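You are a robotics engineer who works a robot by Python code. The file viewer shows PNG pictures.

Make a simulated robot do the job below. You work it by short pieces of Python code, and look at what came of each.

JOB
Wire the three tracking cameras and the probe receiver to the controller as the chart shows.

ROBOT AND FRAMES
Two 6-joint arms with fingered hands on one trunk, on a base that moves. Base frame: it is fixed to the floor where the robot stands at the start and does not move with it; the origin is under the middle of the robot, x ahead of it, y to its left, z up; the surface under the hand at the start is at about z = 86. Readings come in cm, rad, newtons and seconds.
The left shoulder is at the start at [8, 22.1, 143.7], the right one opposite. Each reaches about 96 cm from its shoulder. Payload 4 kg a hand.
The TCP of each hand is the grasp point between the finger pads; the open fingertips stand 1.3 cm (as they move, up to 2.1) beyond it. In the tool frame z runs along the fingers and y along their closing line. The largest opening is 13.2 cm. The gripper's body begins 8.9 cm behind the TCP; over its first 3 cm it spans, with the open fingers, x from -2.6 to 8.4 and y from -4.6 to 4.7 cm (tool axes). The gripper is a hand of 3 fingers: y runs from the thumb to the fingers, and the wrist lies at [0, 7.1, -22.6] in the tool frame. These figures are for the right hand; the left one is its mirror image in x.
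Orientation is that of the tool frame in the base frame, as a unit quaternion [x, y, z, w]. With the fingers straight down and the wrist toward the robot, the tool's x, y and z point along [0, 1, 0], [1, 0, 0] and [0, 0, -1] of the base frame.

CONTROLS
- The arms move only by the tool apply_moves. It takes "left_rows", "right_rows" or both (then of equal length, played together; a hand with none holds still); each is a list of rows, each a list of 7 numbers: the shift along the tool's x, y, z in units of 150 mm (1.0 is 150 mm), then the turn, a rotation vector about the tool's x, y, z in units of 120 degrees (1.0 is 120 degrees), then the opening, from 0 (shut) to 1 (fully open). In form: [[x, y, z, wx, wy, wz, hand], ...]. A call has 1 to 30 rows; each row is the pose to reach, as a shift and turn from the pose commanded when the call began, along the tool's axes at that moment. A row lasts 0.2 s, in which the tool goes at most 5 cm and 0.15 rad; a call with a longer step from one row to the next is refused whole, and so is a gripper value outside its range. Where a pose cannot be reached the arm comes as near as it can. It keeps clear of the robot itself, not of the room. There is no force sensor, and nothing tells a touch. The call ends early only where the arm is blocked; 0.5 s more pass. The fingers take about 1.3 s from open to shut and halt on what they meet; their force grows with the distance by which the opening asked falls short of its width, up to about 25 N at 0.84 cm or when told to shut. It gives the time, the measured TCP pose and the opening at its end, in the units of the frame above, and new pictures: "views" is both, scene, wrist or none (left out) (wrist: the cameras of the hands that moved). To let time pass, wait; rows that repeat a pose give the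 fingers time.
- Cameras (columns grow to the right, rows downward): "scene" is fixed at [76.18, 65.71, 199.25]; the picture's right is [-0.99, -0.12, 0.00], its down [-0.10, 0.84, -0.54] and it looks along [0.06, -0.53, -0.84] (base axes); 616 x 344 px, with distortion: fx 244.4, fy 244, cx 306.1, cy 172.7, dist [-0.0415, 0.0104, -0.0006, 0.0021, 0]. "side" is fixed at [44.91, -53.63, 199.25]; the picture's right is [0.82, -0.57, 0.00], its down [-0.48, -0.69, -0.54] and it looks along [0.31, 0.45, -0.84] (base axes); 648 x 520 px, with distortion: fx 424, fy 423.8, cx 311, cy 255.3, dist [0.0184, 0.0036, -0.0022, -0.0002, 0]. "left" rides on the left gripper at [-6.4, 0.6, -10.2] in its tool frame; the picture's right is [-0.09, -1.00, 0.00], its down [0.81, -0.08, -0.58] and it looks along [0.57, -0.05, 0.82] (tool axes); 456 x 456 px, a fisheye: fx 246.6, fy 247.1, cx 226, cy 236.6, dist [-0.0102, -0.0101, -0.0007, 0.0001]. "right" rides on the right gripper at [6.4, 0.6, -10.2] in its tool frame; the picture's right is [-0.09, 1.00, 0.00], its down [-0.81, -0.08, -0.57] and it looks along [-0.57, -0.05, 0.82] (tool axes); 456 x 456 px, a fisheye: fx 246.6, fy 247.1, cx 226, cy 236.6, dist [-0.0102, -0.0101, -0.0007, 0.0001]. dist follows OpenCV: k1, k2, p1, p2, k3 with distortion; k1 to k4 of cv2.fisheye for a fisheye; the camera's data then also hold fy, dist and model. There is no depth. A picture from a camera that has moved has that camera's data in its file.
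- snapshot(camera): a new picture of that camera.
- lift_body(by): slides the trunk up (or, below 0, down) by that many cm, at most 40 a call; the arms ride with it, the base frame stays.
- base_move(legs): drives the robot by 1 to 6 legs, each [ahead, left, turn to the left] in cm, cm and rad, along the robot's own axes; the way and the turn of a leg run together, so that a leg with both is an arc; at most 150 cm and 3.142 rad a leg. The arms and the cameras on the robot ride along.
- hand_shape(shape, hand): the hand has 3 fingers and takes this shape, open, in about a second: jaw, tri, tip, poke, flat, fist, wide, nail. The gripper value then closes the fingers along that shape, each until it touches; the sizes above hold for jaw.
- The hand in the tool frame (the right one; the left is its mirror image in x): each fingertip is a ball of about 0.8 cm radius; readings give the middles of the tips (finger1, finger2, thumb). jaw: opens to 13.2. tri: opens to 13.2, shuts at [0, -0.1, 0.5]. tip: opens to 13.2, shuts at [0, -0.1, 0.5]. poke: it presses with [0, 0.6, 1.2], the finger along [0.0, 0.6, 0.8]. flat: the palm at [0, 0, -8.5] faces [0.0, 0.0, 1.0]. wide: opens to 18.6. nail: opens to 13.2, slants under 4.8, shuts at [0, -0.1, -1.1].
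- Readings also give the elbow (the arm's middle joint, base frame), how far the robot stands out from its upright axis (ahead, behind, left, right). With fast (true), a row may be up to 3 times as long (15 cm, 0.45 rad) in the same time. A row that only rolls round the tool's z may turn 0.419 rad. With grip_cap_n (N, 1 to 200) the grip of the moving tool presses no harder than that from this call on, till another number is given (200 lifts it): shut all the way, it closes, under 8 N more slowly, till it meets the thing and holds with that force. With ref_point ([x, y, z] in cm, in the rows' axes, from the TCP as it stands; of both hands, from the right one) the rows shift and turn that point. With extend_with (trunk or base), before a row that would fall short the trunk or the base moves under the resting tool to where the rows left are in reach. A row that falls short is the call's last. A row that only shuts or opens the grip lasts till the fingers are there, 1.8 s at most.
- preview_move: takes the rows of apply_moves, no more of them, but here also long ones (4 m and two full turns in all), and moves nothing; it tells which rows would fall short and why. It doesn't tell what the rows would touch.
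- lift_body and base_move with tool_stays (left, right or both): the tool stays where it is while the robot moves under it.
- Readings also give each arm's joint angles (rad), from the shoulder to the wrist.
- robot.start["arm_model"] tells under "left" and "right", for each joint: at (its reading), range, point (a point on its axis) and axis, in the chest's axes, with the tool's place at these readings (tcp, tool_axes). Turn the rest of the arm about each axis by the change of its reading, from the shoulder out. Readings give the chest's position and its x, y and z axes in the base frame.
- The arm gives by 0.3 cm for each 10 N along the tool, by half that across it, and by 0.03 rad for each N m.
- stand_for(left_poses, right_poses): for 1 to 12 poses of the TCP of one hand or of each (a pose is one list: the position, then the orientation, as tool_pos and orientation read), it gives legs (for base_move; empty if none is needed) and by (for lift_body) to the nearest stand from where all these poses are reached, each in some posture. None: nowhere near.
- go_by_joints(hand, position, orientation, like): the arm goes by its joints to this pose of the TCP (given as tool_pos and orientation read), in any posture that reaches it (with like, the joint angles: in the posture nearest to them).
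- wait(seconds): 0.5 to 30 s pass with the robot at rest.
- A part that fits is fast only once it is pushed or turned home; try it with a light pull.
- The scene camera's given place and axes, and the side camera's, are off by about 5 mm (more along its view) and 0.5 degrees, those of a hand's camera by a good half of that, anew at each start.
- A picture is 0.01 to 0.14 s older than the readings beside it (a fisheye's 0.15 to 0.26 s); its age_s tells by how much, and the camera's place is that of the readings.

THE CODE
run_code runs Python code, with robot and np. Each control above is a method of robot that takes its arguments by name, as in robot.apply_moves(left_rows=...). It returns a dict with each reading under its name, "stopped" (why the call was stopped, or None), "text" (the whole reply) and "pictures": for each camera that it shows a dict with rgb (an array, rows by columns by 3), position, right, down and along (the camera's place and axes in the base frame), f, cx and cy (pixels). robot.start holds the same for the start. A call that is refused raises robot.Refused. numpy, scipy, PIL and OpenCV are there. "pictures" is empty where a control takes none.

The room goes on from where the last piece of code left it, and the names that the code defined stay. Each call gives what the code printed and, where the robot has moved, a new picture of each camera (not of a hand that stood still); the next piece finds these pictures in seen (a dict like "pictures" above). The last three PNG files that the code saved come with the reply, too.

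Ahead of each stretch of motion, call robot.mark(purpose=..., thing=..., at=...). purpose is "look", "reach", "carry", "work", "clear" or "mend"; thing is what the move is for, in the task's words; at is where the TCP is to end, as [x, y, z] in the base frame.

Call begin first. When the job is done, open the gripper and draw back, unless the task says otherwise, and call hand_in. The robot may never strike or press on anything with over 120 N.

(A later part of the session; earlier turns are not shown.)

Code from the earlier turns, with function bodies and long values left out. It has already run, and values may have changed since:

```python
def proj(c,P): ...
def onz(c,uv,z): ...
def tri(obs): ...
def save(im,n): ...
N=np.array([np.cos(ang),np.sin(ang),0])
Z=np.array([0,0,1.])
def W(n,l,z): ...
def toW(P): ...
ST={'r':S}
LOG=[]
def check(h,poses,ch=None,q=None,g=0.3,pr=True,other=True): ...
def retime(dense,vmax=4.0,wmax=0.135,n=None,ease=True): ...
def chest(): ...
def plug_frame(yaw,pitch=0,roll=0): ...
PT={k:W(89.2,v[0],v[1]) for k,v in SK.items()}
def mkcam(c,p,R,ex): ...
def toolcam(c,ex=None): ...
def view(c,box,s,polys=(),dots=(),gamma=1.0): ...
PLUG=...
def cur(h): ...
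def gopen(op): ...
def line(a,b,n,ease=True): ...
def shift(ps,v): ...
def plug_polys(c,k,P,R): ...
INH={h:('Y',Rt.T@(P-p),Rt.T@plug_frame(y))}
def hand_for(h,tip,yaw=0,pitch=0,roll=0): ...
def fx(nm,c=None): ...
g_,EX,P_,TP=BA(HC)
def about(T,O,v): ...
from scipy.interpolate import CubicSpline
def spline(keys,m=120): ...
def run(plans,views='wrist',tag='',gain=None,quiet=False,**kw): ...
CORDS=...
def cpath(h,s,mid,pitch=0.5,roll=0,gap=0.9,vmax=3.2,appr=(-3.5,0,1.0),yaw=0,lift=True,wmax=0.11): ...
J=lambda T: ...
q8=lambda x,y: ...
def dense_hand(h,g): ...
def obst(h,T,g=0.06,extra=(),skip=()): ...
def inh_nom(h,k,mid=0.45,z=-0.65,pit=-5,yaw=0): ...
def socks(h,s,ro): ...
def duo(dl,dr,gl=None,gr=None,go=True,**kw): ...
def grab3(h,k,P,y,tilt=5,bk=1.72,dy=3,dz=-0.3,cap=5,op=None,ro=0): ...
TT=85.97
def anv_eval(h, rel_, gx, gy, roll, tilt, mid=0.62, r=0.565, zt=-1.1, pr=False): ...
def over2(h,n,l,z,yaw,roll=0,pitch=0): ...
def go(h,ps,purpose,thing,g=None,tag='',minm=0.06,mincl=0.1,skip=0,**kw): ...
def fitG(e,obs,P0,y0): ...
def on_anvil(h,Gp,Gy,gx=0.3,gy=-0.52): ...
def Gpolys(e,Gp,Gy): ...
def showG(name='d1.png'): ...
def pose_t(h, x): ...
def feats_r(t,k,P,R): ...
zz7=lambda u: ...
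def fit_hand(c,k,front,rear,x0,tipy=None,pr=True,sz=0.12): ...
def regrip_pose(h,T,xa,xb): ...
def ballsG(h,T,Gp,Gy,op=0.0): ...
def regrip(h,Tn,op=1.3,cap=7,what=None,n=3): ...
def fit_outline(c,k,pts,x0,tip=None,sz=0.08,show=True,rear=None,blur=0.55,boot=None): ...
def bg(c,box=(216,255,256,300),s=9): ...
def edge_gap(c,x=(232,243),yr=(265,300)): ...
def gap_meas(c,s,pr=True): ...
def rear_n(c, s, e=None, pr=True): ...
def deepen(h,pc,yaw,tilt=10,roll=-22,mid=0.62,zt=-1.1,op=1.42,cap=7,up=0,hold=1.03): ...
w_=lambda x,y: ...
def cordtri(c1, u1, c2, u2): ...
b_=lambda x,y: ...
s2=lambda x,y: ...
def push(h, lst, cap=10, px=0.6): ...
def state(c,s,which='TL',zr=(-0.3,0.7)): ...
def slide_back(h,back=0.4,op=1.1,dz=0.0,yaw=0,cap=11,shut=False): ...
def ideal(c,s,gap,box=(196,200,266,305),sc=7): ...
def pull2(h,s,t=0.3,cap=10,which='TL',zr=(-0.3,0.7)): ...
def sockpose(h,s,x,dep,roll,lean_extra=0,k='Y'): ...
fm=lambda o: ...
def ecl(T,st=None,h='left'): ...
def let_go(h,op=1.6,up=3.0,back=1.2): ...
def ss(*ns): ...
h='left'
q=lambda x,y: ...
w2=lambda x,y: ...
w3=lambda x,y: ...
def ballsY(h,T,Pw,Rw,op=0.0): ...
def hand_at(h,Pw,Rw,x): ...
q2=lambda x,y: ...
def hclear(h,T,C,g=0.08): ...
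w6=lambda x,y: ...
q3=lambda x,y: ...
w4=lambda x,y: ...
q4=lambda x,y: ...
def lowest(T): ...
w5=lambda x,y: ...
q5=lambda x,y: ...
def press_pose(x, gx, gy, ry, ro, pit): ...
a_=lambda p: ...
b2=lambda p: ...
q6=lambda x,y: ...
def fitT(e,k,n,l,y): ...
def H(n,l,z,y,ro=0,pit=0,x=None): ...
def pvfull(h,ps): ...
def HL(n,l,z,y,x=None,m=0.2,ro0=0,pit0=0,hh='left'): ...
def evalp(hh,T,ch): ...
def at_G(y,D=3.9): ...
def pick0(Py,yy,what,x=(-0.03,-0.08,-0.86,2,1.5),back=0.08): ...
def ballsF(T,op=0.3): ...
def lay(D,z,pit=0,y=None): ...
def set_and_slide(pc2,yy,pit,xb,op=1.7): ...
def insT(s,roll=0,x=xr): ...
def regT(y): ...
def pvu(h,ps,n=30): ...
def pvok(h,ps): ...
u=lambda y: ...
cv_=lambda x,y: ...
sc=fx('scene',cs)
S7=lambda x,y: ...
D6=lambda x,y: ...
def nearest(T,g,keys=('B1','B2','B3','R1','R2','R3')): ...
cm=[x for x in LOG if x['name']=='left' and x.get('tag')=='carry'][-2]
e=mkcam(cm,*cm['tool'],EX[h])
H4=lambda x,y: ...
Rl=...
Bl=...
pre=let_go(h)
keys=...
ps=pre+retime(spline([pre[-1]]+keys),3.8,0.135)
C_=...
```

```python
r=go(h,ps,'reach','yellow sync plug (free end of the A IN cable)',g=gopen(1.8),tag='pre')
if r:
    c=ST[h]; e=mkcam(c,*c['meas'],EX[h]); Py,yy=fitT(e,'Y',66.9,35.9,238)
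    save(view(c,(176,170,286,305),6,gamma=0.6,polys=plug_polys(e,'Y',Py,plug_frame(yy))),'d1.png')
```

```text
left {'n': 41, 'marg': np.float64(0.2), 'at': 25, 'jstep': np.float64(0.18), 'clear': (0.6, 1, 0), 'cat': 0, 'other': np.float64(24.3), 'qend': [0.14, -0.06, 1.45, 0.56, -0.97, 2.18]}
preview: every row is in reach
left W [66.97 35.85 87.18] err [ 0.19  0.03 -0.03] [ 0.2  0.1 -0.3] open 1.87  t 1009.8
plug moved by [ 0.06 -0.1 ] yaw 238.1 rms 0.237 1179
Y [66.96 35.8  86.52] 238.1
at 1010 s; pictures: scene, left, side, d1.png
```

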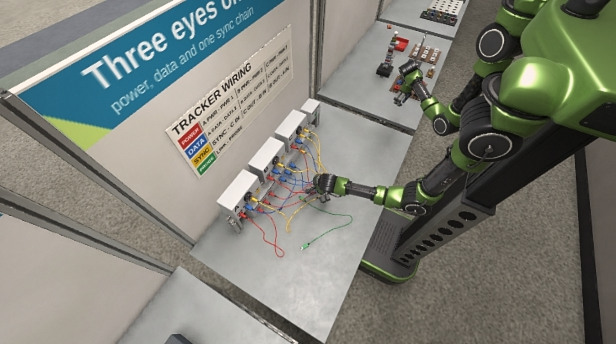

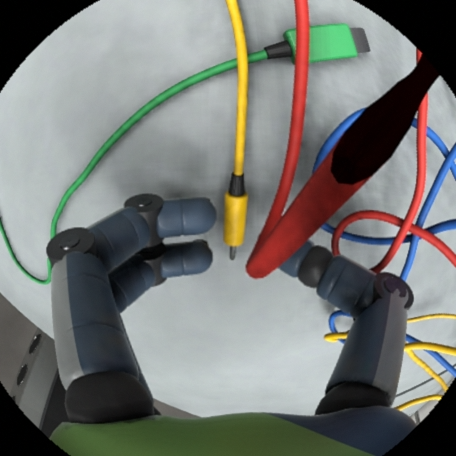

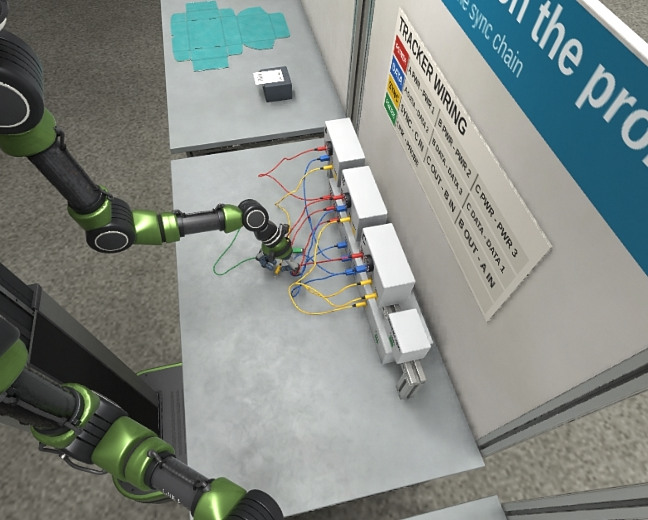

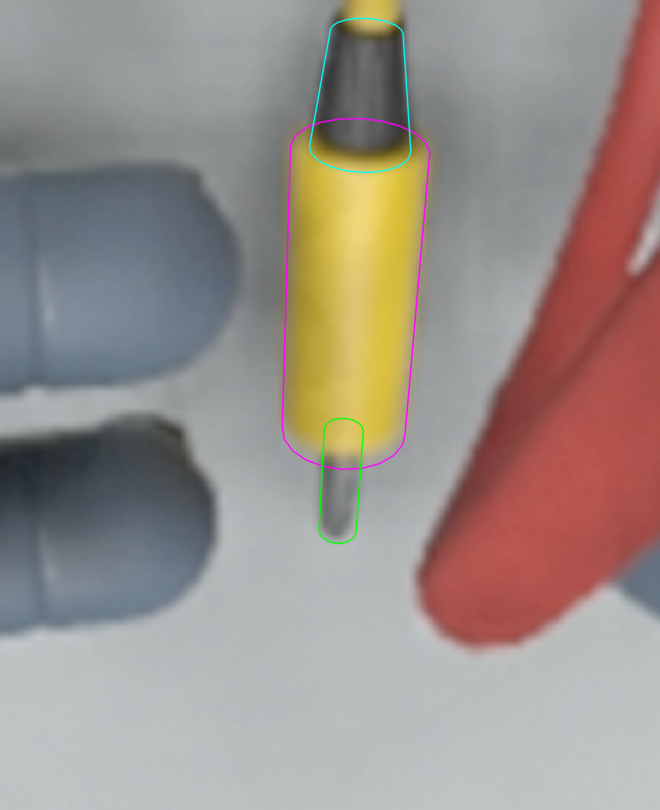

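```python
cg=pick0(Py,yy,'yellow sync plug (free end of the A IN cable)',back=0.04)
```

```text
preview: every row is in reach
left W [66.83 35.96 85.84] err [0.06 0.13 0.18] [-0.  -0.6  0.2] open 1.94  t 1011.0
left W [66.73 35.97 85.86] err [-0.04  0.14  0.19] [ 0.1 -0.5  0.1] open 0.74 [[-1.16, 1.14, -1.13], [1.23, 1.0, -1.09], [0.07, -1.19, -1.33]] t 1012.2
in hand [-0.01 -0.27 -0.67]
at 1012 s; pictures: scene, left, side, d1.png
```

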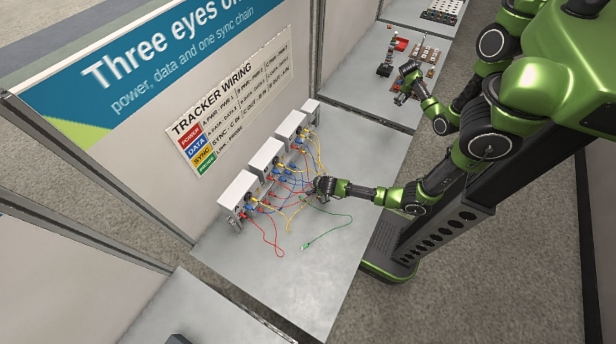

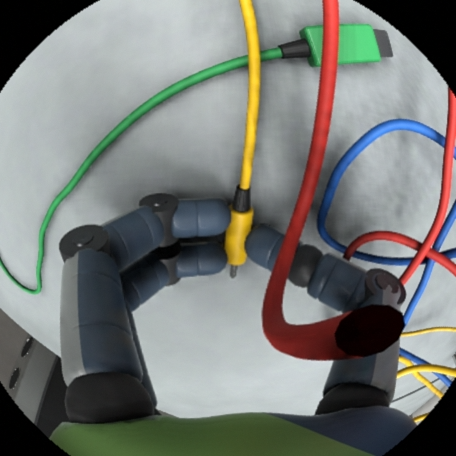

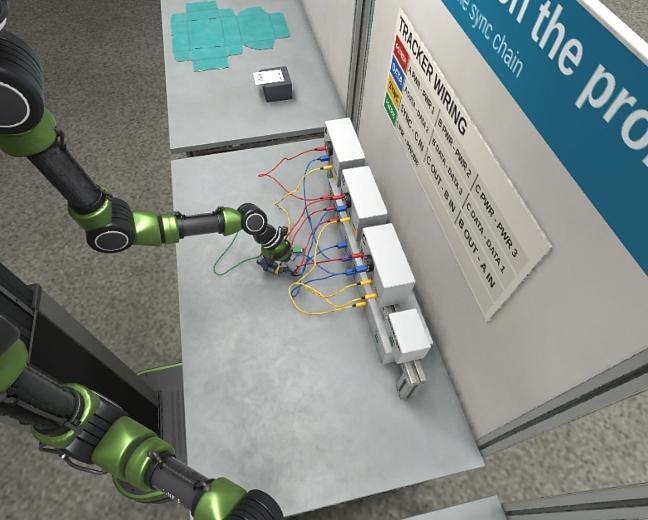

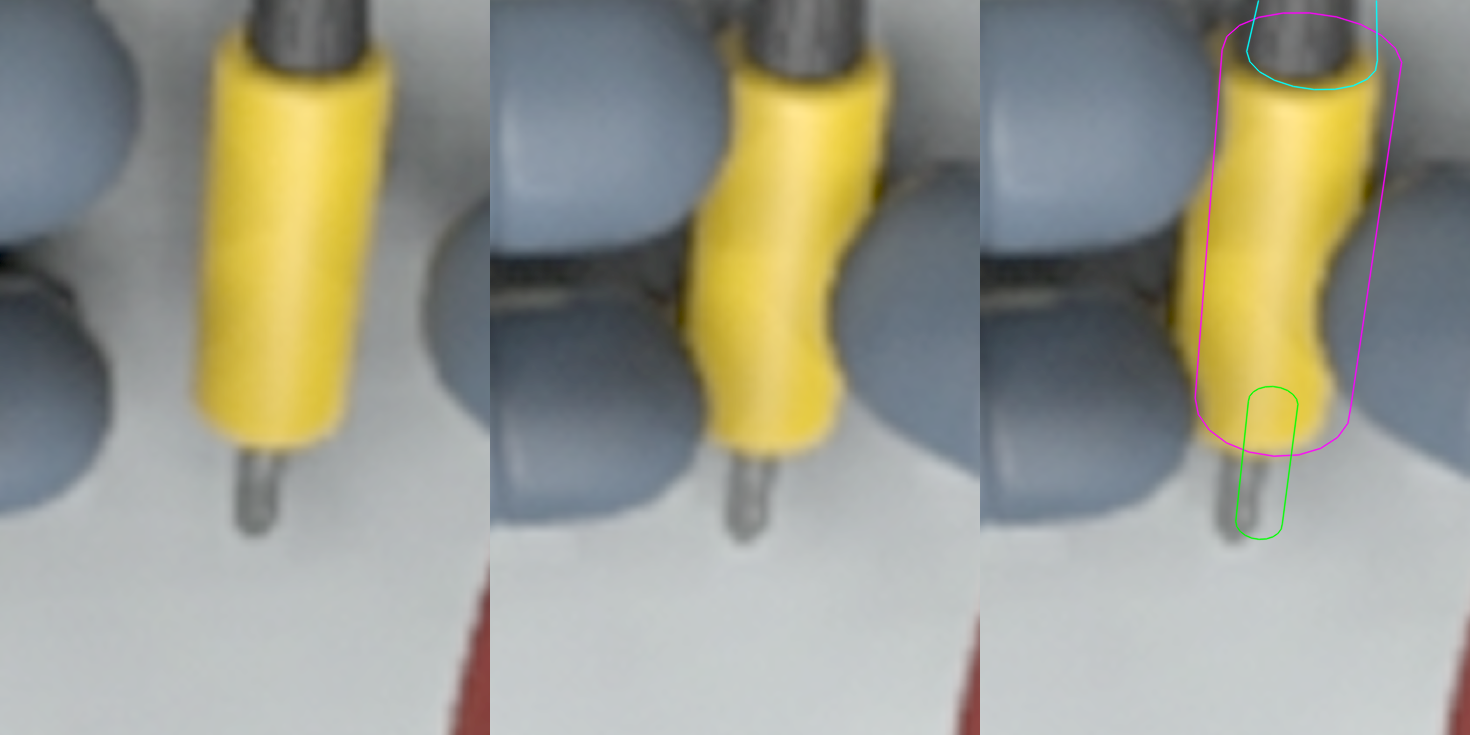

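```python
xg=[0.0,-0.1,-0.68,2,1.5]; INH[h]=('Y',*pose_t(h,xg))
T0=cur(h); pre=[shift(T0,Z*z) for z in (0.35,0.8,1.5)]
G0=np.array([61.2,62.25]); yy=142
keys=[over2(h,62.5,37.5,TT+3.6,232,-2,0),HL(59.8,44,4.5,205,x=xg,m=0.18),HL(62.5,52,5,170,x=xg,m=0.16),HL(63.3,59,4.5,150,x=xg,m=0.15),over2(h,*(G0+1.5*u(yy)),TT+3.6,yy+1,-14,-1),over2(h,*(G0+7.5*u(yy)),TT+2.3,yy,-9,-2)]
back_=over2(h,*(G0+4.2*u(yy)),TT+1.6,yy,-5,-5)
ps=pre+retime(spline([pre[-1]]+keys),2.6,0.11)+line(keys[-1],back_,4)
print([round(min(lowest(p).values()),1) for p in ps[::3]],[hclear(h,p,C_) for p in ps[2::2]])
r=go(h,ps,'carry','yellow sync plug: lay its cord over the green plug for a rear grip',tag='carry',grip_cap_n=5,mincl=0.0)
if r:
    c=ST[h]; e=mkcam(c,*c['meas'],EX[h])
    save(view(c,(166,90,296,305),4,gamma=0.6,polys=plug_polys(toolcam(c),*INH[h])+plug_polys(e,'G',W(*G0,TT+PLUG['G']['t']/2),plug_frame(66))),'d1.png')
```

```text
(59.8, 44, 4.5, 205) roll,pitch (np.int64(0), np.int64(0)) (0.45, [8.0, 22.0])
(62.5, 52, 5, 170) roll,pitch (np.int64(-8), np.int64(-4)) (0.17, [14.0, 26.0])
(63.3, 59, 4.5, 150) roll,pitch (np.int64(-16), np.int64(0)) (0.16, [16.0, 28.0])
[0.3, 1.7, 3.5, 4.0, 4.3, 4.5, 4.2, 3.2, 1.9, 1.4] [-0.7, 0.6, 3.4, 5.1, 6.7, 8.1, 9.0, 9.0, 9.6, 7.0, 6.2, 7.3, 7.1, 5.9]
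left {'n': 30, 'marg': np.float64(0.11), 'at': 27, 'jstep': np.float64(0.15), 'clear': (0.1, 8, 6), 'cat': 0, 'other': np.float64(29.3), 'qend': [0.81, 0.33, 0.96, 0.09, -1.9, 0.05]}
preview: every row is in reach
left W [58.   65.06 87.05] err [-0.02  0.13  0.15] [-0.2 -0.3 -0.1] open 0.59 [[-1.19, 1.06, -1.11], [1.15, 0.96, -1.04], [0.04, -1.21, -1.08]] t 1019.2
at 1019 s; pictures: scene, left, side, d1.png
```

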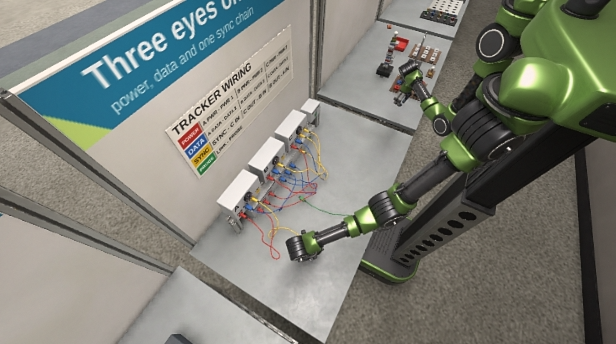

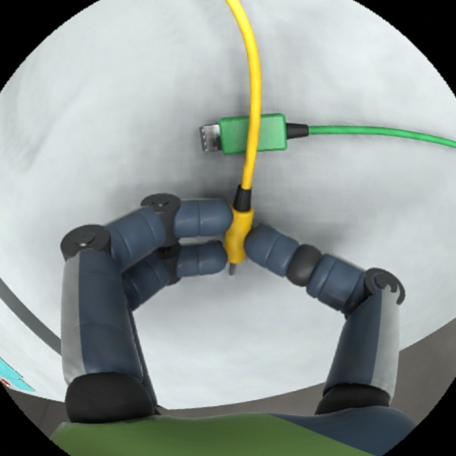

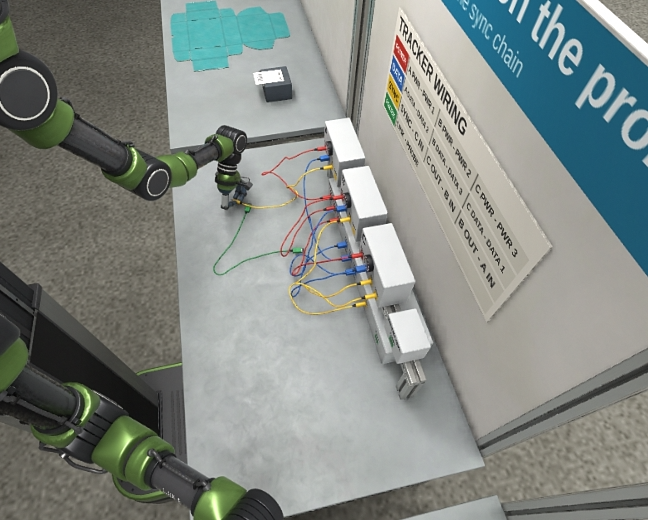

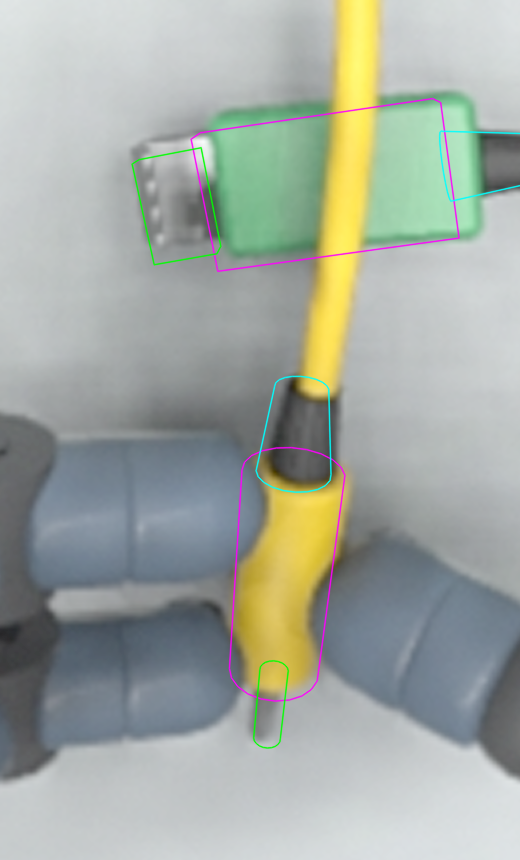

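```python
pc2=G0+3.85*u(yy)
Tn,Pw,Rw=set_and_slide(pc2,yy,-7,[0.82,-0.08,-1.0,5,10])
```

```text
{'f1': 0.25, 'f2': 0.47, 'th': 0.34, 'body': 8.12}
{'f1': 0.03, 'f2': -0.1, 'th': -0.03, 'body': 7.79}
left {'n': 3, 'marg': np.float64(0.11), 'at': 0, 'jstep': np.float64(0.06), 'clear': (0.1, 8, 0), 'cat': 2, 'other': np.float64(40.0), 'qend': [0.81, 0.38, 0.84, 0.11, -1.88, 0.02]}
preview: every row is in reach
left W [58.37 64.66 86.14] err [0.06 0.02 0.1 ] [ 0.2 -0.   0.2] open 0.59 [[-1.19, 1.06, -1.11], [1.15, 0.96, -1.04], [0.04, -1.21, -1.08]] t 1020.2
left W [58.67 64.14 85.88] err [-0.14  0.    0.23] [ 0.1 -0.1  0.1] open 1.71  t 1022.4
at 1022 s; pictures: scene, left, side, d1.png
```

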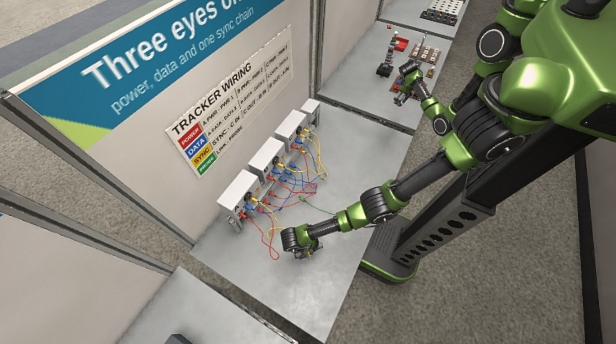

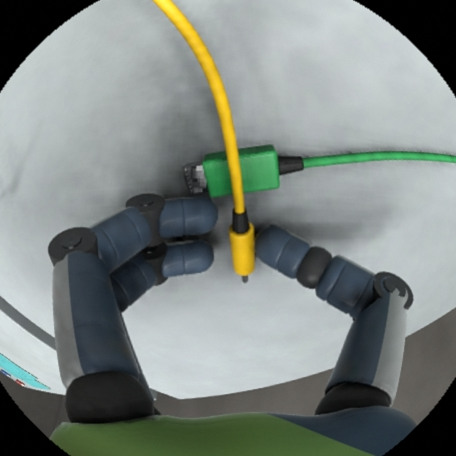

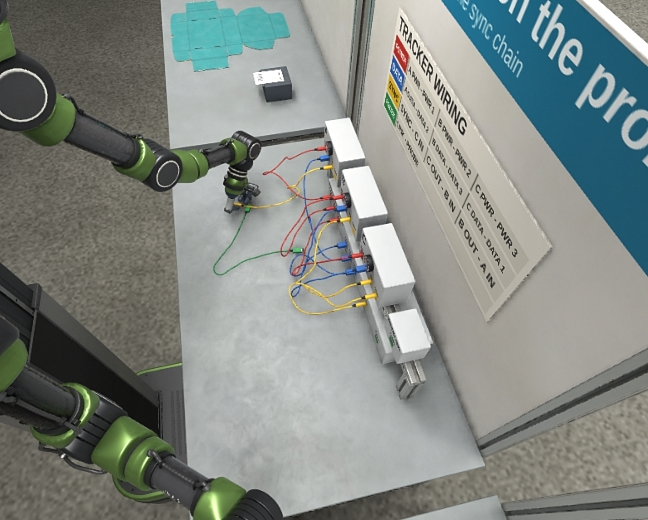

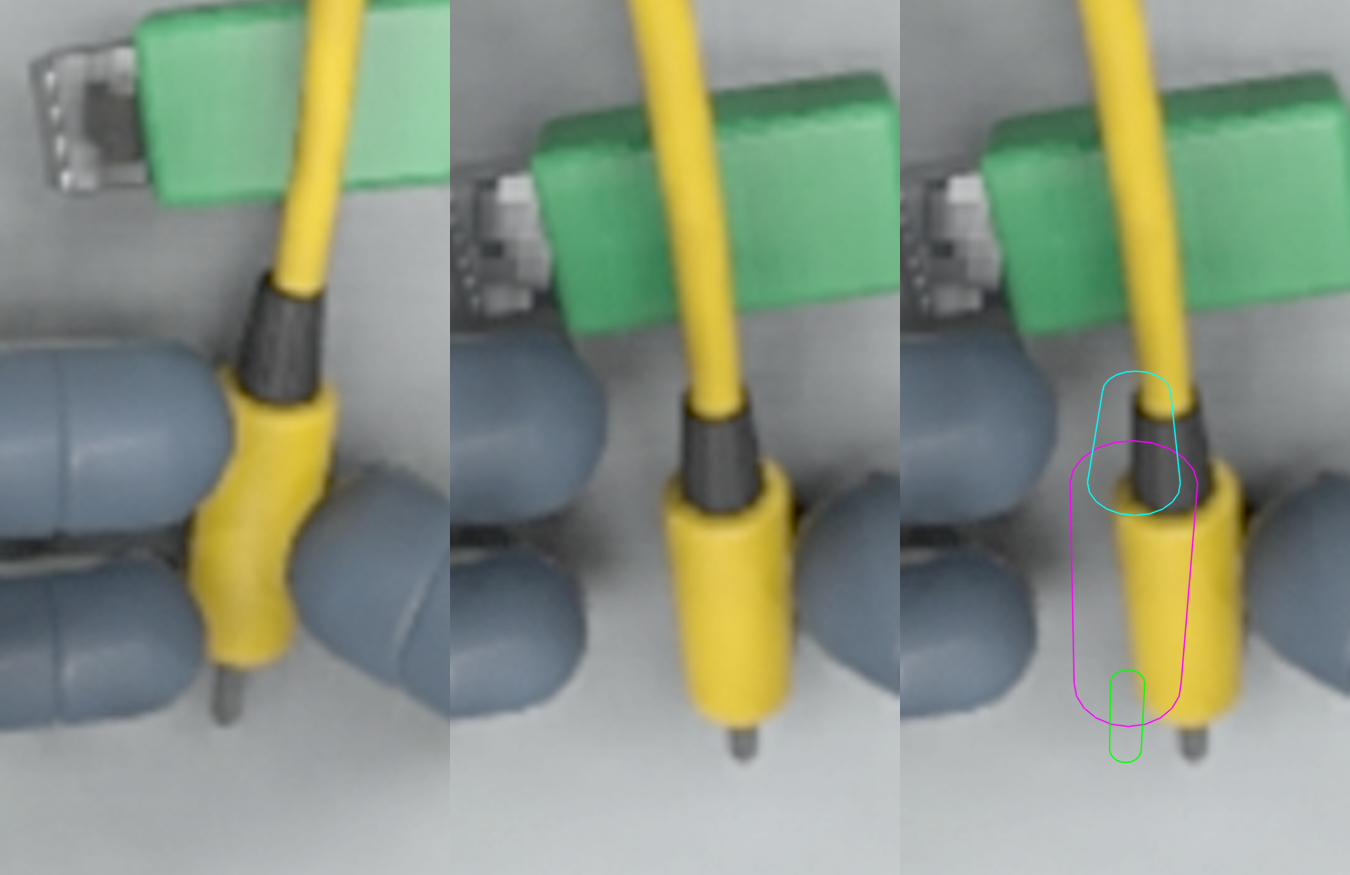

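```python
c=ST[h]
pts=[cv_(*p) for p in [(668,510),(675,600),(685,690),(705,718),(740,726),(780,712),(791,650),(790,500)]]
x=fit_outline(c,'Y',pts,[0.85,-0.5,-0.8,10,10],tip=cv_(744,761),rear=cv_(722,514),sz=0.03,blur=0.35)
P_,R_=pose_t(h,x); Tm=c['meas']; Pw2=Tm[0]+Tm[1]@P_; w=toW(Tm[1]@R_[:,0]); print(toW(Pw2)-[0,0,TT],np.degrees(np.arctan2(w[1],w[0])),np.degrees(np.arcsin(w[2])))
T0=cur(h); T1=shift(about(T0,Pw2,W(0,0,4)),T0[1]@np.array([0.03,-0.33,0])); T1=(np.array([T1[0][0],T1[0][1],T0[0][2]]),T1[1])
robot.mark(purpose='reach',thing='rear grip on the yellow sync plug',at=T1[0].tolist())
r=run({h:(line(T0,T1,2,False),None)},views='none',gain=0,grip_cap_n=6)
r=run({h:([T1]*3,0)},tag='shut',grip_cap_n=6,gain=0); c=ST[h]
save(view(c,(196,200,266,305),7,gamma=0.6),'d1.png')
```

```text
in hand: mid 0.73 y -0.47 z -0.77 yaw 10.4 tilt 9.3 res [ 0.7  0.1  0.1  0.1  0.3  0.   0.6  0.5 -0.2 -0.3  0.3 -0.3  0.3 -0. ]
[57.8271729  64.23823112  0.7026144 ] 147.42802476117544 -6.541988497072329
left W [58.61 63.92 85.9 ] err [ 0.04 -0.06  0.25] [0.3 0.2 0.1] open 1.71  t 1023.2
left W [58.49 63.98 85.86] err [-0.08 -0.01  0.21] [0.2 0.1 0. ] open 0.76 [[-1.21, 1.14, -1.07], [1.23, 1.1, -1.09], [0.03, -1.26, -1.25]] t 1024.6
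at 1025 s; pictures: scene, left, side, d2.png, d1.png
```

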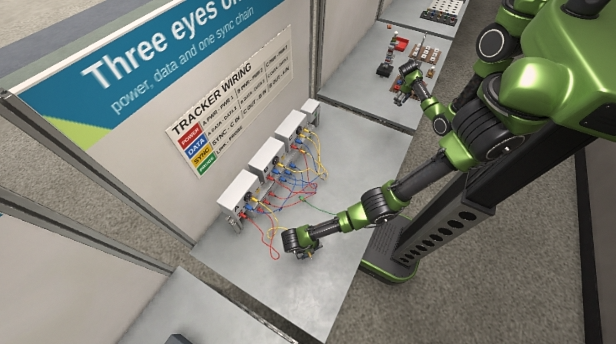

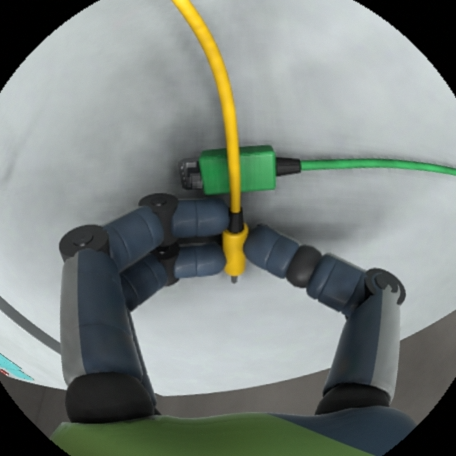

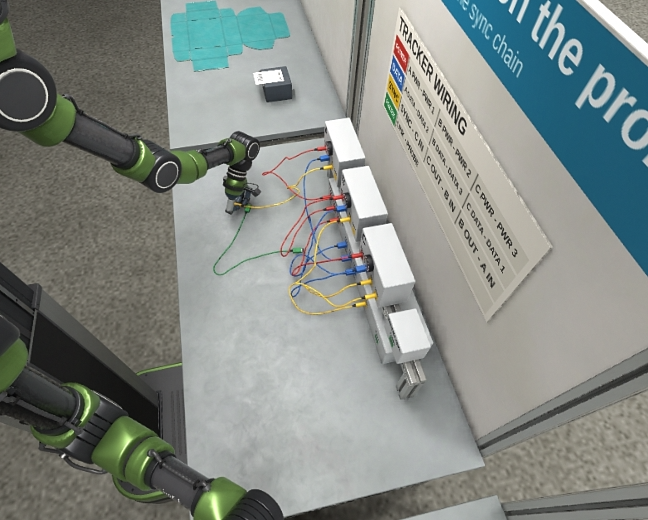

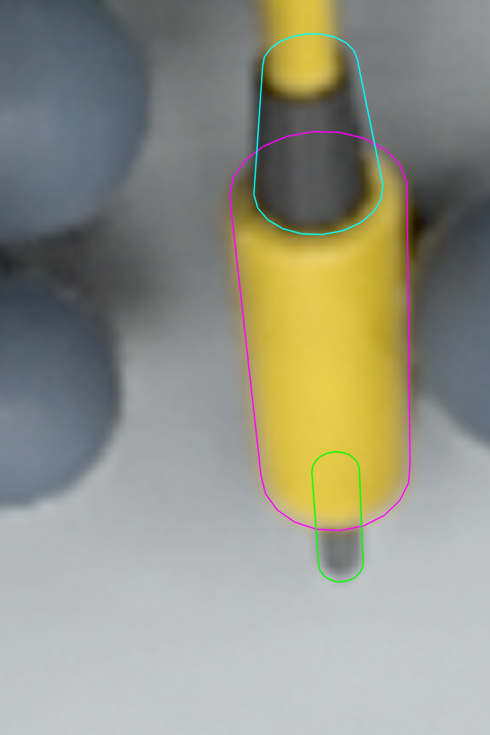

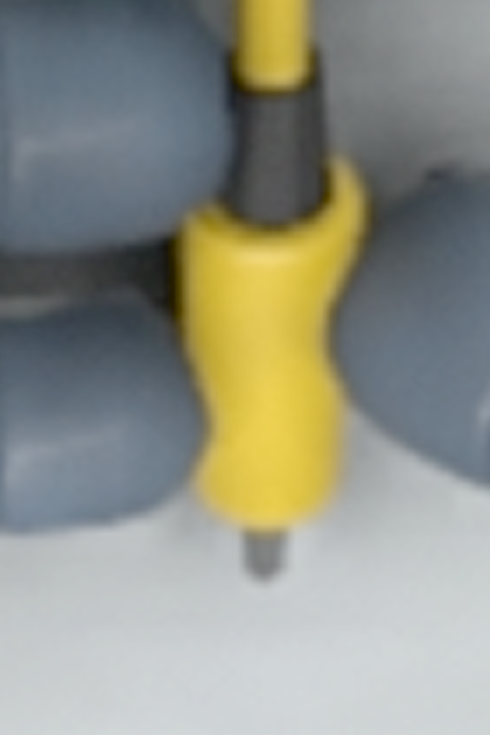

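```python
T0=cur(h); fw=T0[1][:,0].copy(); fw[2]=0; fw/=np.linalg.norm(fw)
Ta=shift(T0,fw*0.28+Z*0.17); Tb=shift(T0,fw*0.06)
robot.mark(purpose='reach',thing='rear grip on the yellow sync plug',at=Tb[0].tolist())
r=run({h:(line(T0,Ta,2,False),0)},tag='adv',gain=0,grip_cap_n=6); c1=ST[h]
r=run({h:([Ta]+line(Ta,Tb,2,False),gopen(1.55))},tag='loose',gain=0,grip_cap_n=6); c=ST[h]
save(np.hstack([view(x_,(196,200,266,305),7,gamma=0.6) for x_ in (c1,c)]),'d1.png')
```

```text
left W [58.31 64.12 85.93] err [-0.04 -0.04  0.11] [0.1 0.  0.1] open 0.67 [[-1.21, 1.14, -1.07], [1.23, 1.1, -1.09], [0.03, -1.26, -1.25]] t 1025.6
left W [58.42 64.11 85.81] err [-0.1   0.09  0.16] [ 0.1  0.1 -0. ] open 1.66  t 1027.4
at 1027 s; pictures: scene, left, side, d1.png
```

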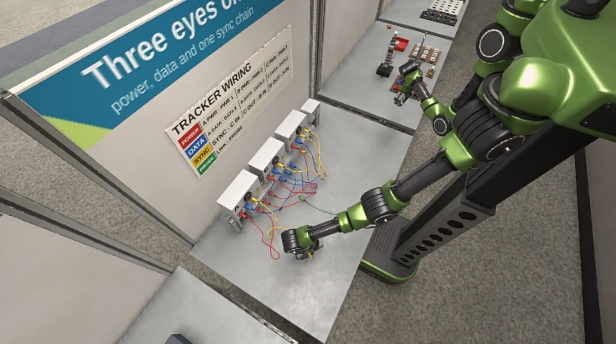

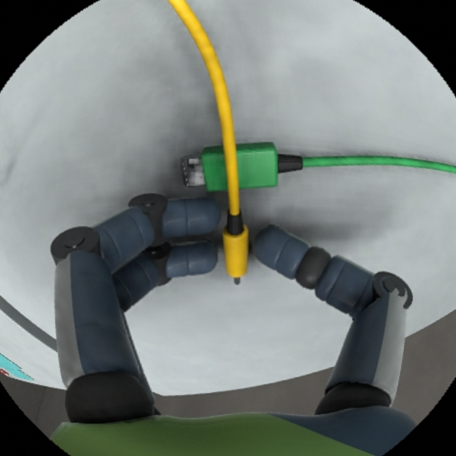

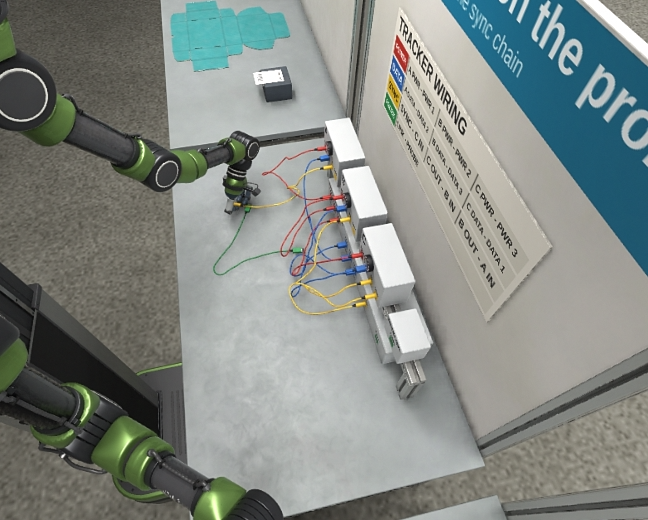

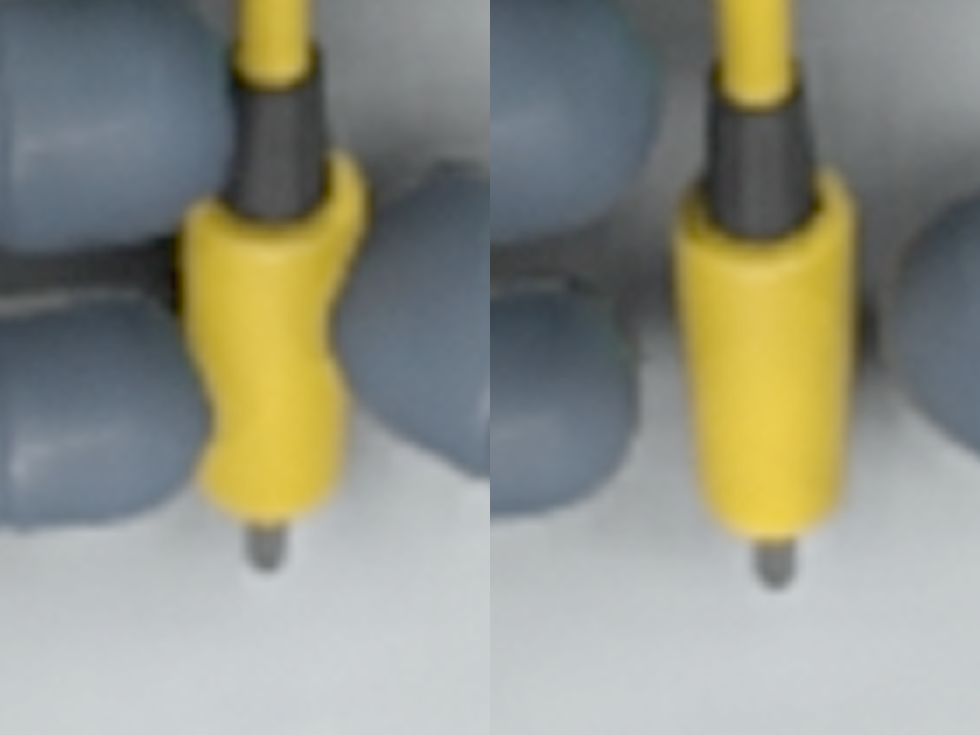

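```python
T0=cur(h); Tb=shift(T0,-fw*0.13)
r=run({h:([Tb,Tb],None)},views='none',gain=0,grip_cap_n=6)
r=run({h:([Tb]*3,0)},tag='shut',grip_cap_n=6,gain=0); c=ST[h]
save(view(c,(196,200,266,305),7,gamma=0.6),'d1.png')
```

```text
left W [58.53 64.03 85.73] err [-0.1   0.09  0.08] [ 0.2  0.2 -0. ] open 1.64  t 1027.9
left W [58.56 63.92 85.84] err [-0.06 -0.02  0.2 ] [0.1 0.1 0. ] open 0.71 [[-1.21, 1.06, -1.07], [1.17, 1.05, -1.07], [0.02, -1.18, -1.31]] t 1029.3
at 1030 s; pictures: scene, left, side, d1.png
```

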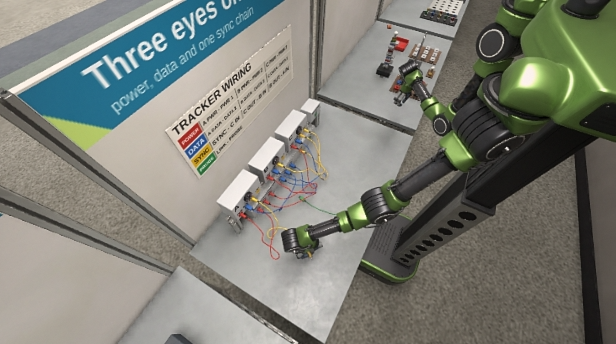

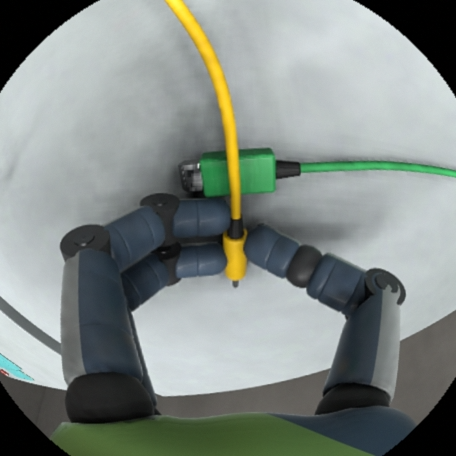

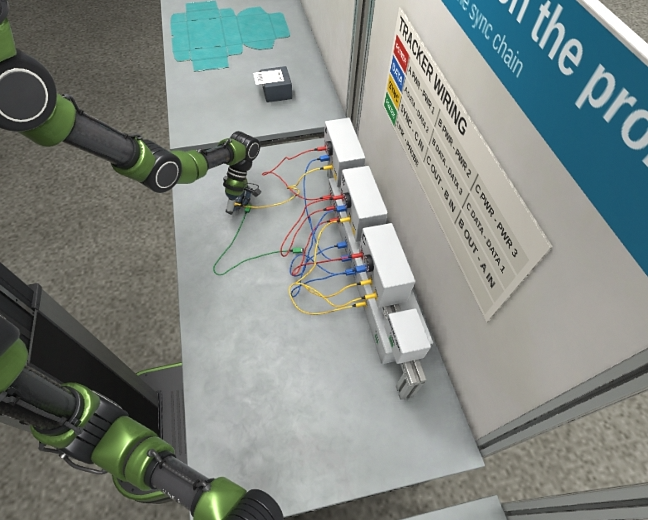

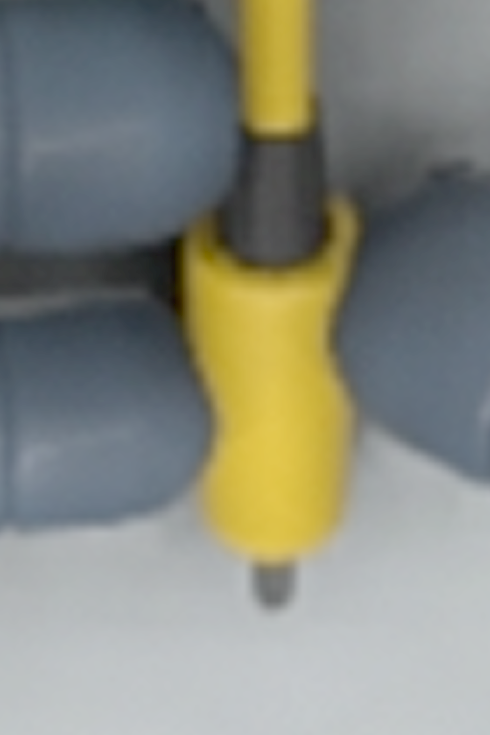

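```python
T0=cur(h); T0=(T0[0]+W(-0.04,0,0.15)+fw*0.05,T0[1]); ps=[shift(about(T0,T0[0],T0[1][:,0]*ro),Z*z) for z,ro in ((0.35,-0.5),(0.95,-2.5),(1.8,-6))]
r=go(h,ps,'carry','yellow sync plug to B OUT',tag='lift',grip_cap_n=6,mincl=-0.5,gain=0); c=ST[h]
save(view(c,(196,200,266,305),7,gamma=0.6),'d1.png')
cs=robot.snapshot(camera='scene')['pictures']['scene']; cd_=robot.snapshot(camera='side')['pictures']['side']
save(view(cs,(240,140,340,280),7),'d2.png'); save(view(cd_,(225,135,365,275),6),'d3.png')
```

```text
left {'n': 3, 'marg': np.float64(0.1), 'at': 2, 'jstep': np.float64(0.13), 'clear': (0.2, 8, 6), 'cat': 0, 'other': np.float64(39.0), 'qend': [0.73, 0.28, 1.06, 0.04, -1.91, 0.19]}
preview: every row is in reach
left W [58.52 63.93 87.6 ] err [-0.03 -0.04  0.  ] [0.1 0.1 0. ] open 0.66 [[-1.21, 1.06, -1.07], [1.17, 1.05, -1.07], [0.02, -1.18, -1.31]] t 1033.5
at 1034 s; pictures: scene, left, side, d1.png, d2.png, d3.png
```

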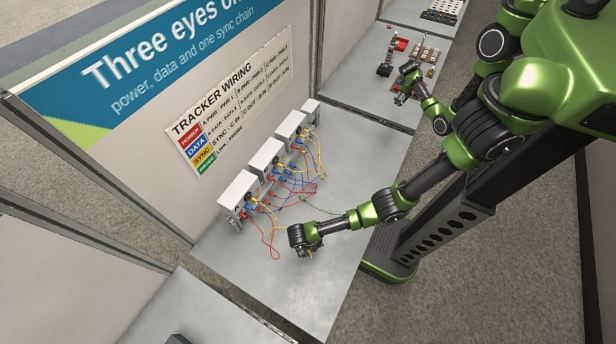

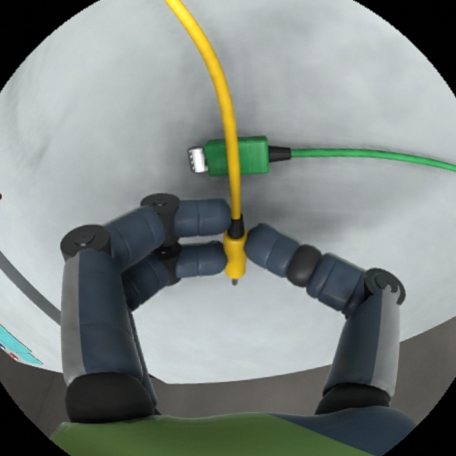

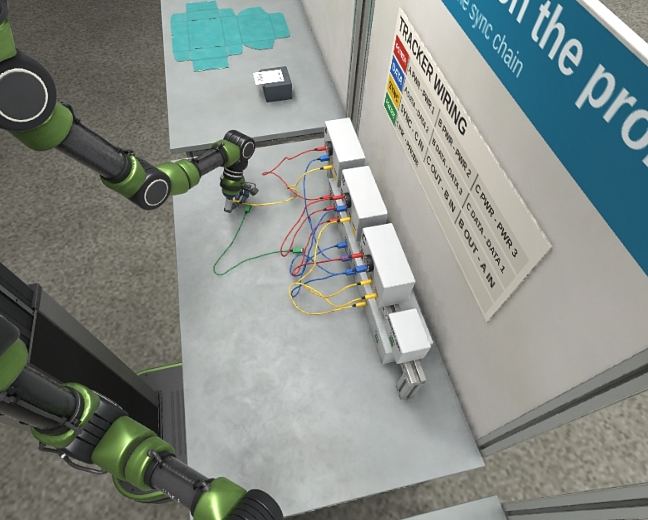

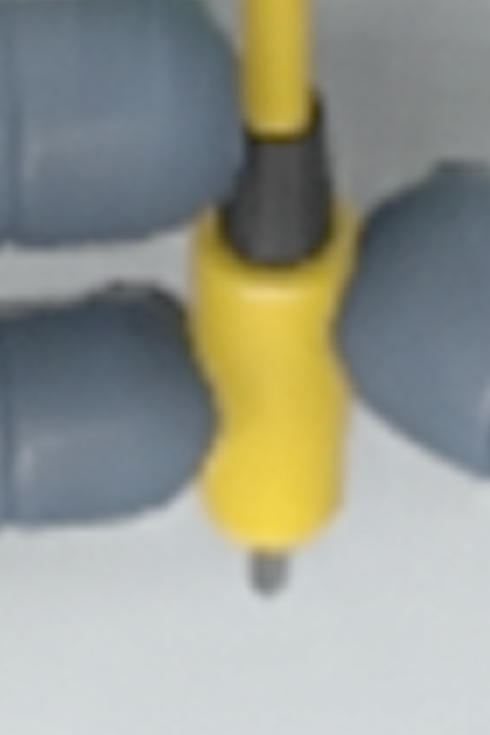

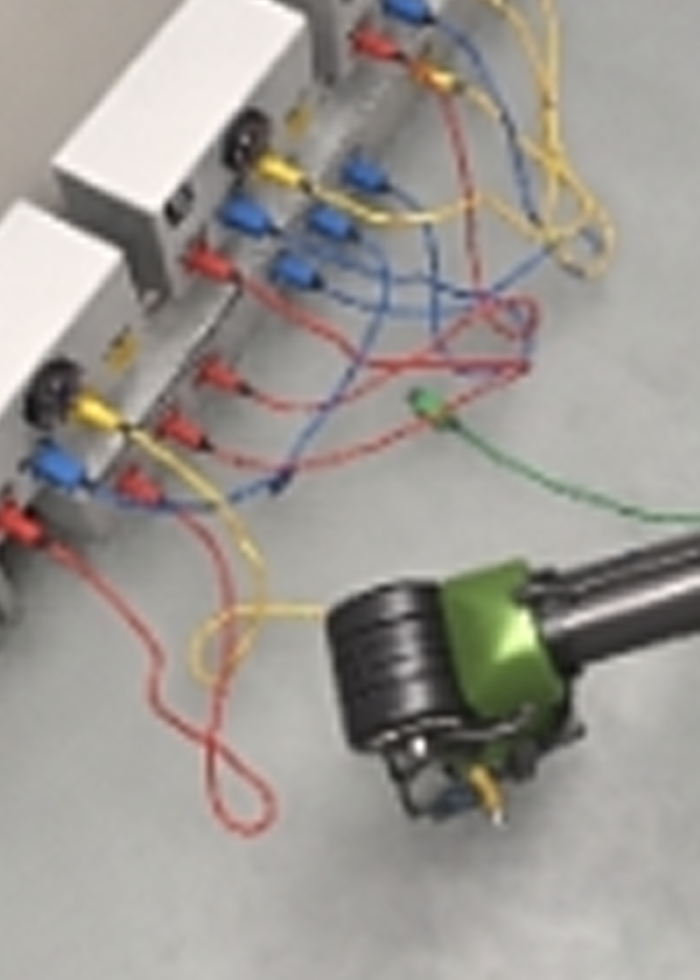

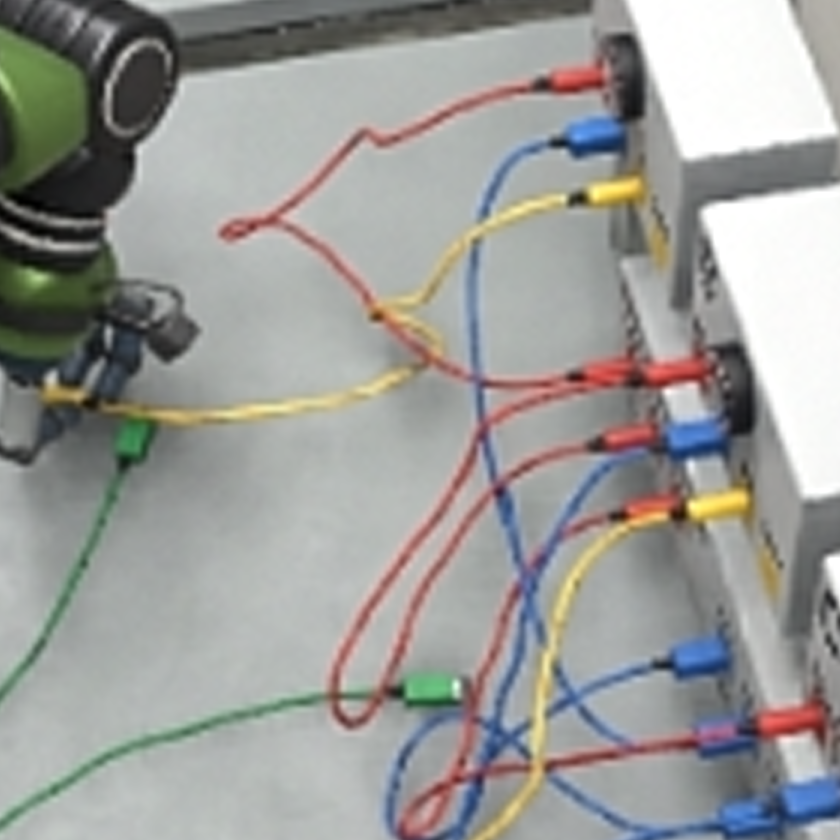

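```python
pts=[(194,250),(192,300),(204,500),(222,532),(265,549),(310,538),(338,508),(346,450),(350,400),(358,215)]
xh=fit_outline(c,'Y',pts,[0.9,-0.06,-0.73,6,12],tip=(268,596),rear=(276,268),sz=0.02,blur=0.35); INH[h]=('Y',*pose_t(h,xh)); s='BOUT'
for ro in (-3,0,3,6):
    T=hand_for(h,PT[s]+N*1.3,0,1,ro); print(ro,obst(h,T),obst(h,T,g=gopen(1.6)),evalp(h,T,chest()))
sc=fx('scene',cs); sd=fx('side',cd_)
S7=lambda x,y:np.array([240+x/7,140+y/7]); D6=lambda x,y:np.array([225+x/6,135+y/6])
import functools
def ctri(c1,u1,c2,u2,zmax=104):
    U2=np.array(u2,float); t=np.linspace(0,len(U2)-1,160); D=CubicSpline(np.arange(len(U2)),U2)(t); out=[]; i0=0
    for a in u1:
        rs=[tri([(c1,np.array(a)),(c2,b)]) for b in D]; er=np.array([np.abs(r[1][0]).sum()+np.abs(r[1][1]).sum() if 85.5<r[0][2]<zmax else 99 for r in rs]); er[:max(0,i0-5)]=99; i=int(np.argmin(er+0.004*np.abs(np.arange(160)-i0))); i0=i; out.append(np.r_[toW(rs[i][0]),er[i]])
    return np.array(out)
Y1c=ctri(sc,[S7(*p) for p in [(310,187),(345,208),(385,220),(430,215),(485,200),(520,225),(555,248)]],sd,[D6(*p) for p in [(678,512),(625,525),(575,570),(548,660),(540,760),(515,810),(478,840),(430,900),(400,950)]]); print(Y1c.round(1))
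Y2c=ctri(sc,[S7(*p) for p in [(130,430),(180,470),(230,520),(258,570),(260,620),(215,680),(195,650),(230,612),(325,610)]],sd,[D6(*p) for p in [(570,200),(500,218),(450,265),(420,300),(378,315),(425,330),(440,348),(420,372),(330,400),(200,415)]]); print(Y2c.round(1))
R1c=ctri(sc,[S7(*p) for p in [(165,510),(205,545),(226,590),(225,660),(213,740)]],sd,[D6(*p) for p in [(572,377),(490,383),(435,360),(378,310),(320,255),(275,220)]]); print(R1c.round(1))
```

```text
in hand: mid 1.07 y -0.15 z -0.71 yaw 5.5 tilt 11.0 res [ 0.7  0.2  1.1  0.4  0.1  0.4  0.6  0.5  0.6  0.6 -0.1 -1.   0.1 -0.1
  0.4 -0. ]
-3 {'tip': 0.57, 'face': 1.02, 'lens': 0.39, 'BIN': 0.37} {'tip': 0.61, 'face': 1.24, 'lens': 0.37, 'BIN': 0.21} (0.5190890908858883, 48.68311342027439)
0 {'tip': 0.57, 'face': 1.04, 'lens': 0.34, 'BIN': 0.57} {'tip': 0.61, 'face': 1.27, 'lens': 0.32, 'BIN': 0.39} (0.5121813562425626, 48.62878864024129)
3 {'tip': 0.57, 'face': 1.06, 'lens': 0.34, 'BIN': 0.76} {'tip': 0.61, 'face': 1.29, 'lens': 0.32, 'BIN': 0.55} (0.505093424357018, 48.59942069973406)
6 {'tip': 0.57, 'face': 1.08, 'lens': 0.34, 'BIN': 0.96} {'tip': 0.61, 'face': 1.31, 'lens': 0.32, 'BIN': 0.71} (0.49774843850596096, 48.59726930554775)
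[[ 85.6  38.2 103.    0.1]
 [ 82.9  38.2 102.4   0. ]
 [ 80.6  36.9 101.    0.1]
 [ 78.8  34.   99.1   0.1]
 [ 77.   29.2  95.9   0. ]
 [ 74.4  28.4  93.3   0.1]
 [ 71.9  27.4  90.8   0. ]]
[[ 85.7  59.1 103.1   0.3]
 [ 81.9  59.6 102.1   0.2]
 [ 78.7  59.6  98.1   0. ]
 [ 76.5  60.5  94.4   0. ]
 [ 76.3  61.7  88.    0.2]
 [ 72.4  65.4  85.6  32. ]
 [ 74.5  64.5  86.5  31.9]
 [ 74.9  62.   88.6  21.6]
 [ 72.3  59.5  90.1   0.1]]
[[85.8 58.7 89.6  0.1]
 [82.1 59.3 89.1  0.1]
 [79.1 61.3 89.2  0. ]
 [76.4 65.5 89.6  0. ]
 [74.3 70.2 89.1  0. ]]
at 1034 s; pictures: d2.png
```

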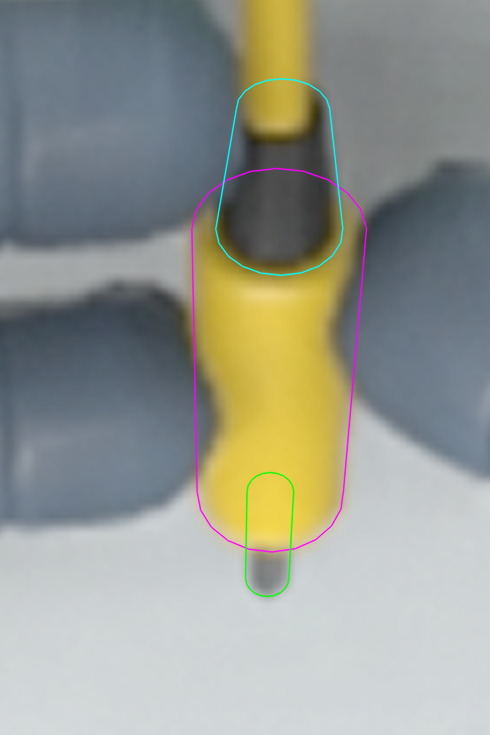

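```python
def dens(P,n=40):
    P=np.array(P,float); t=np.linspace(0,len(P)-1,n); return np.array([W(*p) for p in CubicSpline(np.arange(len(P)),P)(t)])
CORDS['Y1']=dens(Y1c[:,:3])
R3c=ctri(sc,[S7(*p) for p in [(235,278),(300,325),(360,360),(440,365),(500,365),(527,368),(480,392),(400,435),(300,468),(210,445)]],sd,[D6(*p) for p in [(632,382),(540,395),(480,440),(430,530),(360,620),(335,690),(352,722),(385,690),(420,590),(490,495),(590,445)]]); print(R3c.round(1))
xl=list(xh)
mid=[HL(59.3,58.5,4.4,136,x=xl,m=0.15),HL(60.5,49,9,102,x=xl,m=0.17),HL(64.5,40,14,56,x=xl,m=0.18),HL(73,35,18,16,x=xl,m=0.18)]
psall=cpath(h,s,mid,pitch=1.5,roll=1,gap=0.9,lift=False,vmax=3.2,wmax=0.11)
C_=np.vstack([CORDS[k] for k in CORDS if k!='Y2']+[np.array([W(*p[:3]) for p in R3c if p[3]<0.5])])
d=check(h,psall); print([hclear(h,p,C_) for p in psall[::2]])
```

```text
[[ 86.   46.7 102.9   1. ]
 [ 80.9  47.3 102.2   0.1]
 [ 77.1  46.1  98.9   0.3]
 [ 73.6  41.7  94.3   0. ]
 [ 71.3  39.6  94.1   8.9]
 [ 70.2  38.5  93.1  11.6]
 [ 71.4  40.   89.3   0.2]
 [ 74.6  45.9  89.6   0. ]
 [ 79.4  51.4  89.3   0.6]
 [ 85.6  53.2  90.1   0.1]]
(59.3, 58.5, 4.4, 136) roll,pitch (np.int64(-20), np.int64(-8)) (0.16, [12.0, 25.0])
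(60.5, 49, 9, 102) roll,pitch (np.int64(-28), np.int64(0)) (0.19, [5.0, 21.0])
(64.5, 40, 14, 56) roll,pitch (np.int64(-20), np.int64(12)) (0.19, [4.0, 22.0])
(73, 35, 18, 16) roll,pitch (np.int64(0), np.int64(4)) (0.18, [15.0, 20.0])
left {'n': 29, 'marg': np.float64(0.1), 'at': 0, 'jstep': np.float64(0.15), 'clear': (1.6, 8, 12), 'cat': 0, 'other': np.float64(29.0), 'qend': [-0.17, 0.4, 1.26, -0.75, -1.53, -1.44]}
[6.5, 10.2, 11.7, 12.0, 10.5, 9.3, 8.5, 8.3, 8.3, 8.5, 8.9, 7.1, 5.0, 2.1, 0.9]
at 1034 s; pictures: none, as the robot has not moved
```

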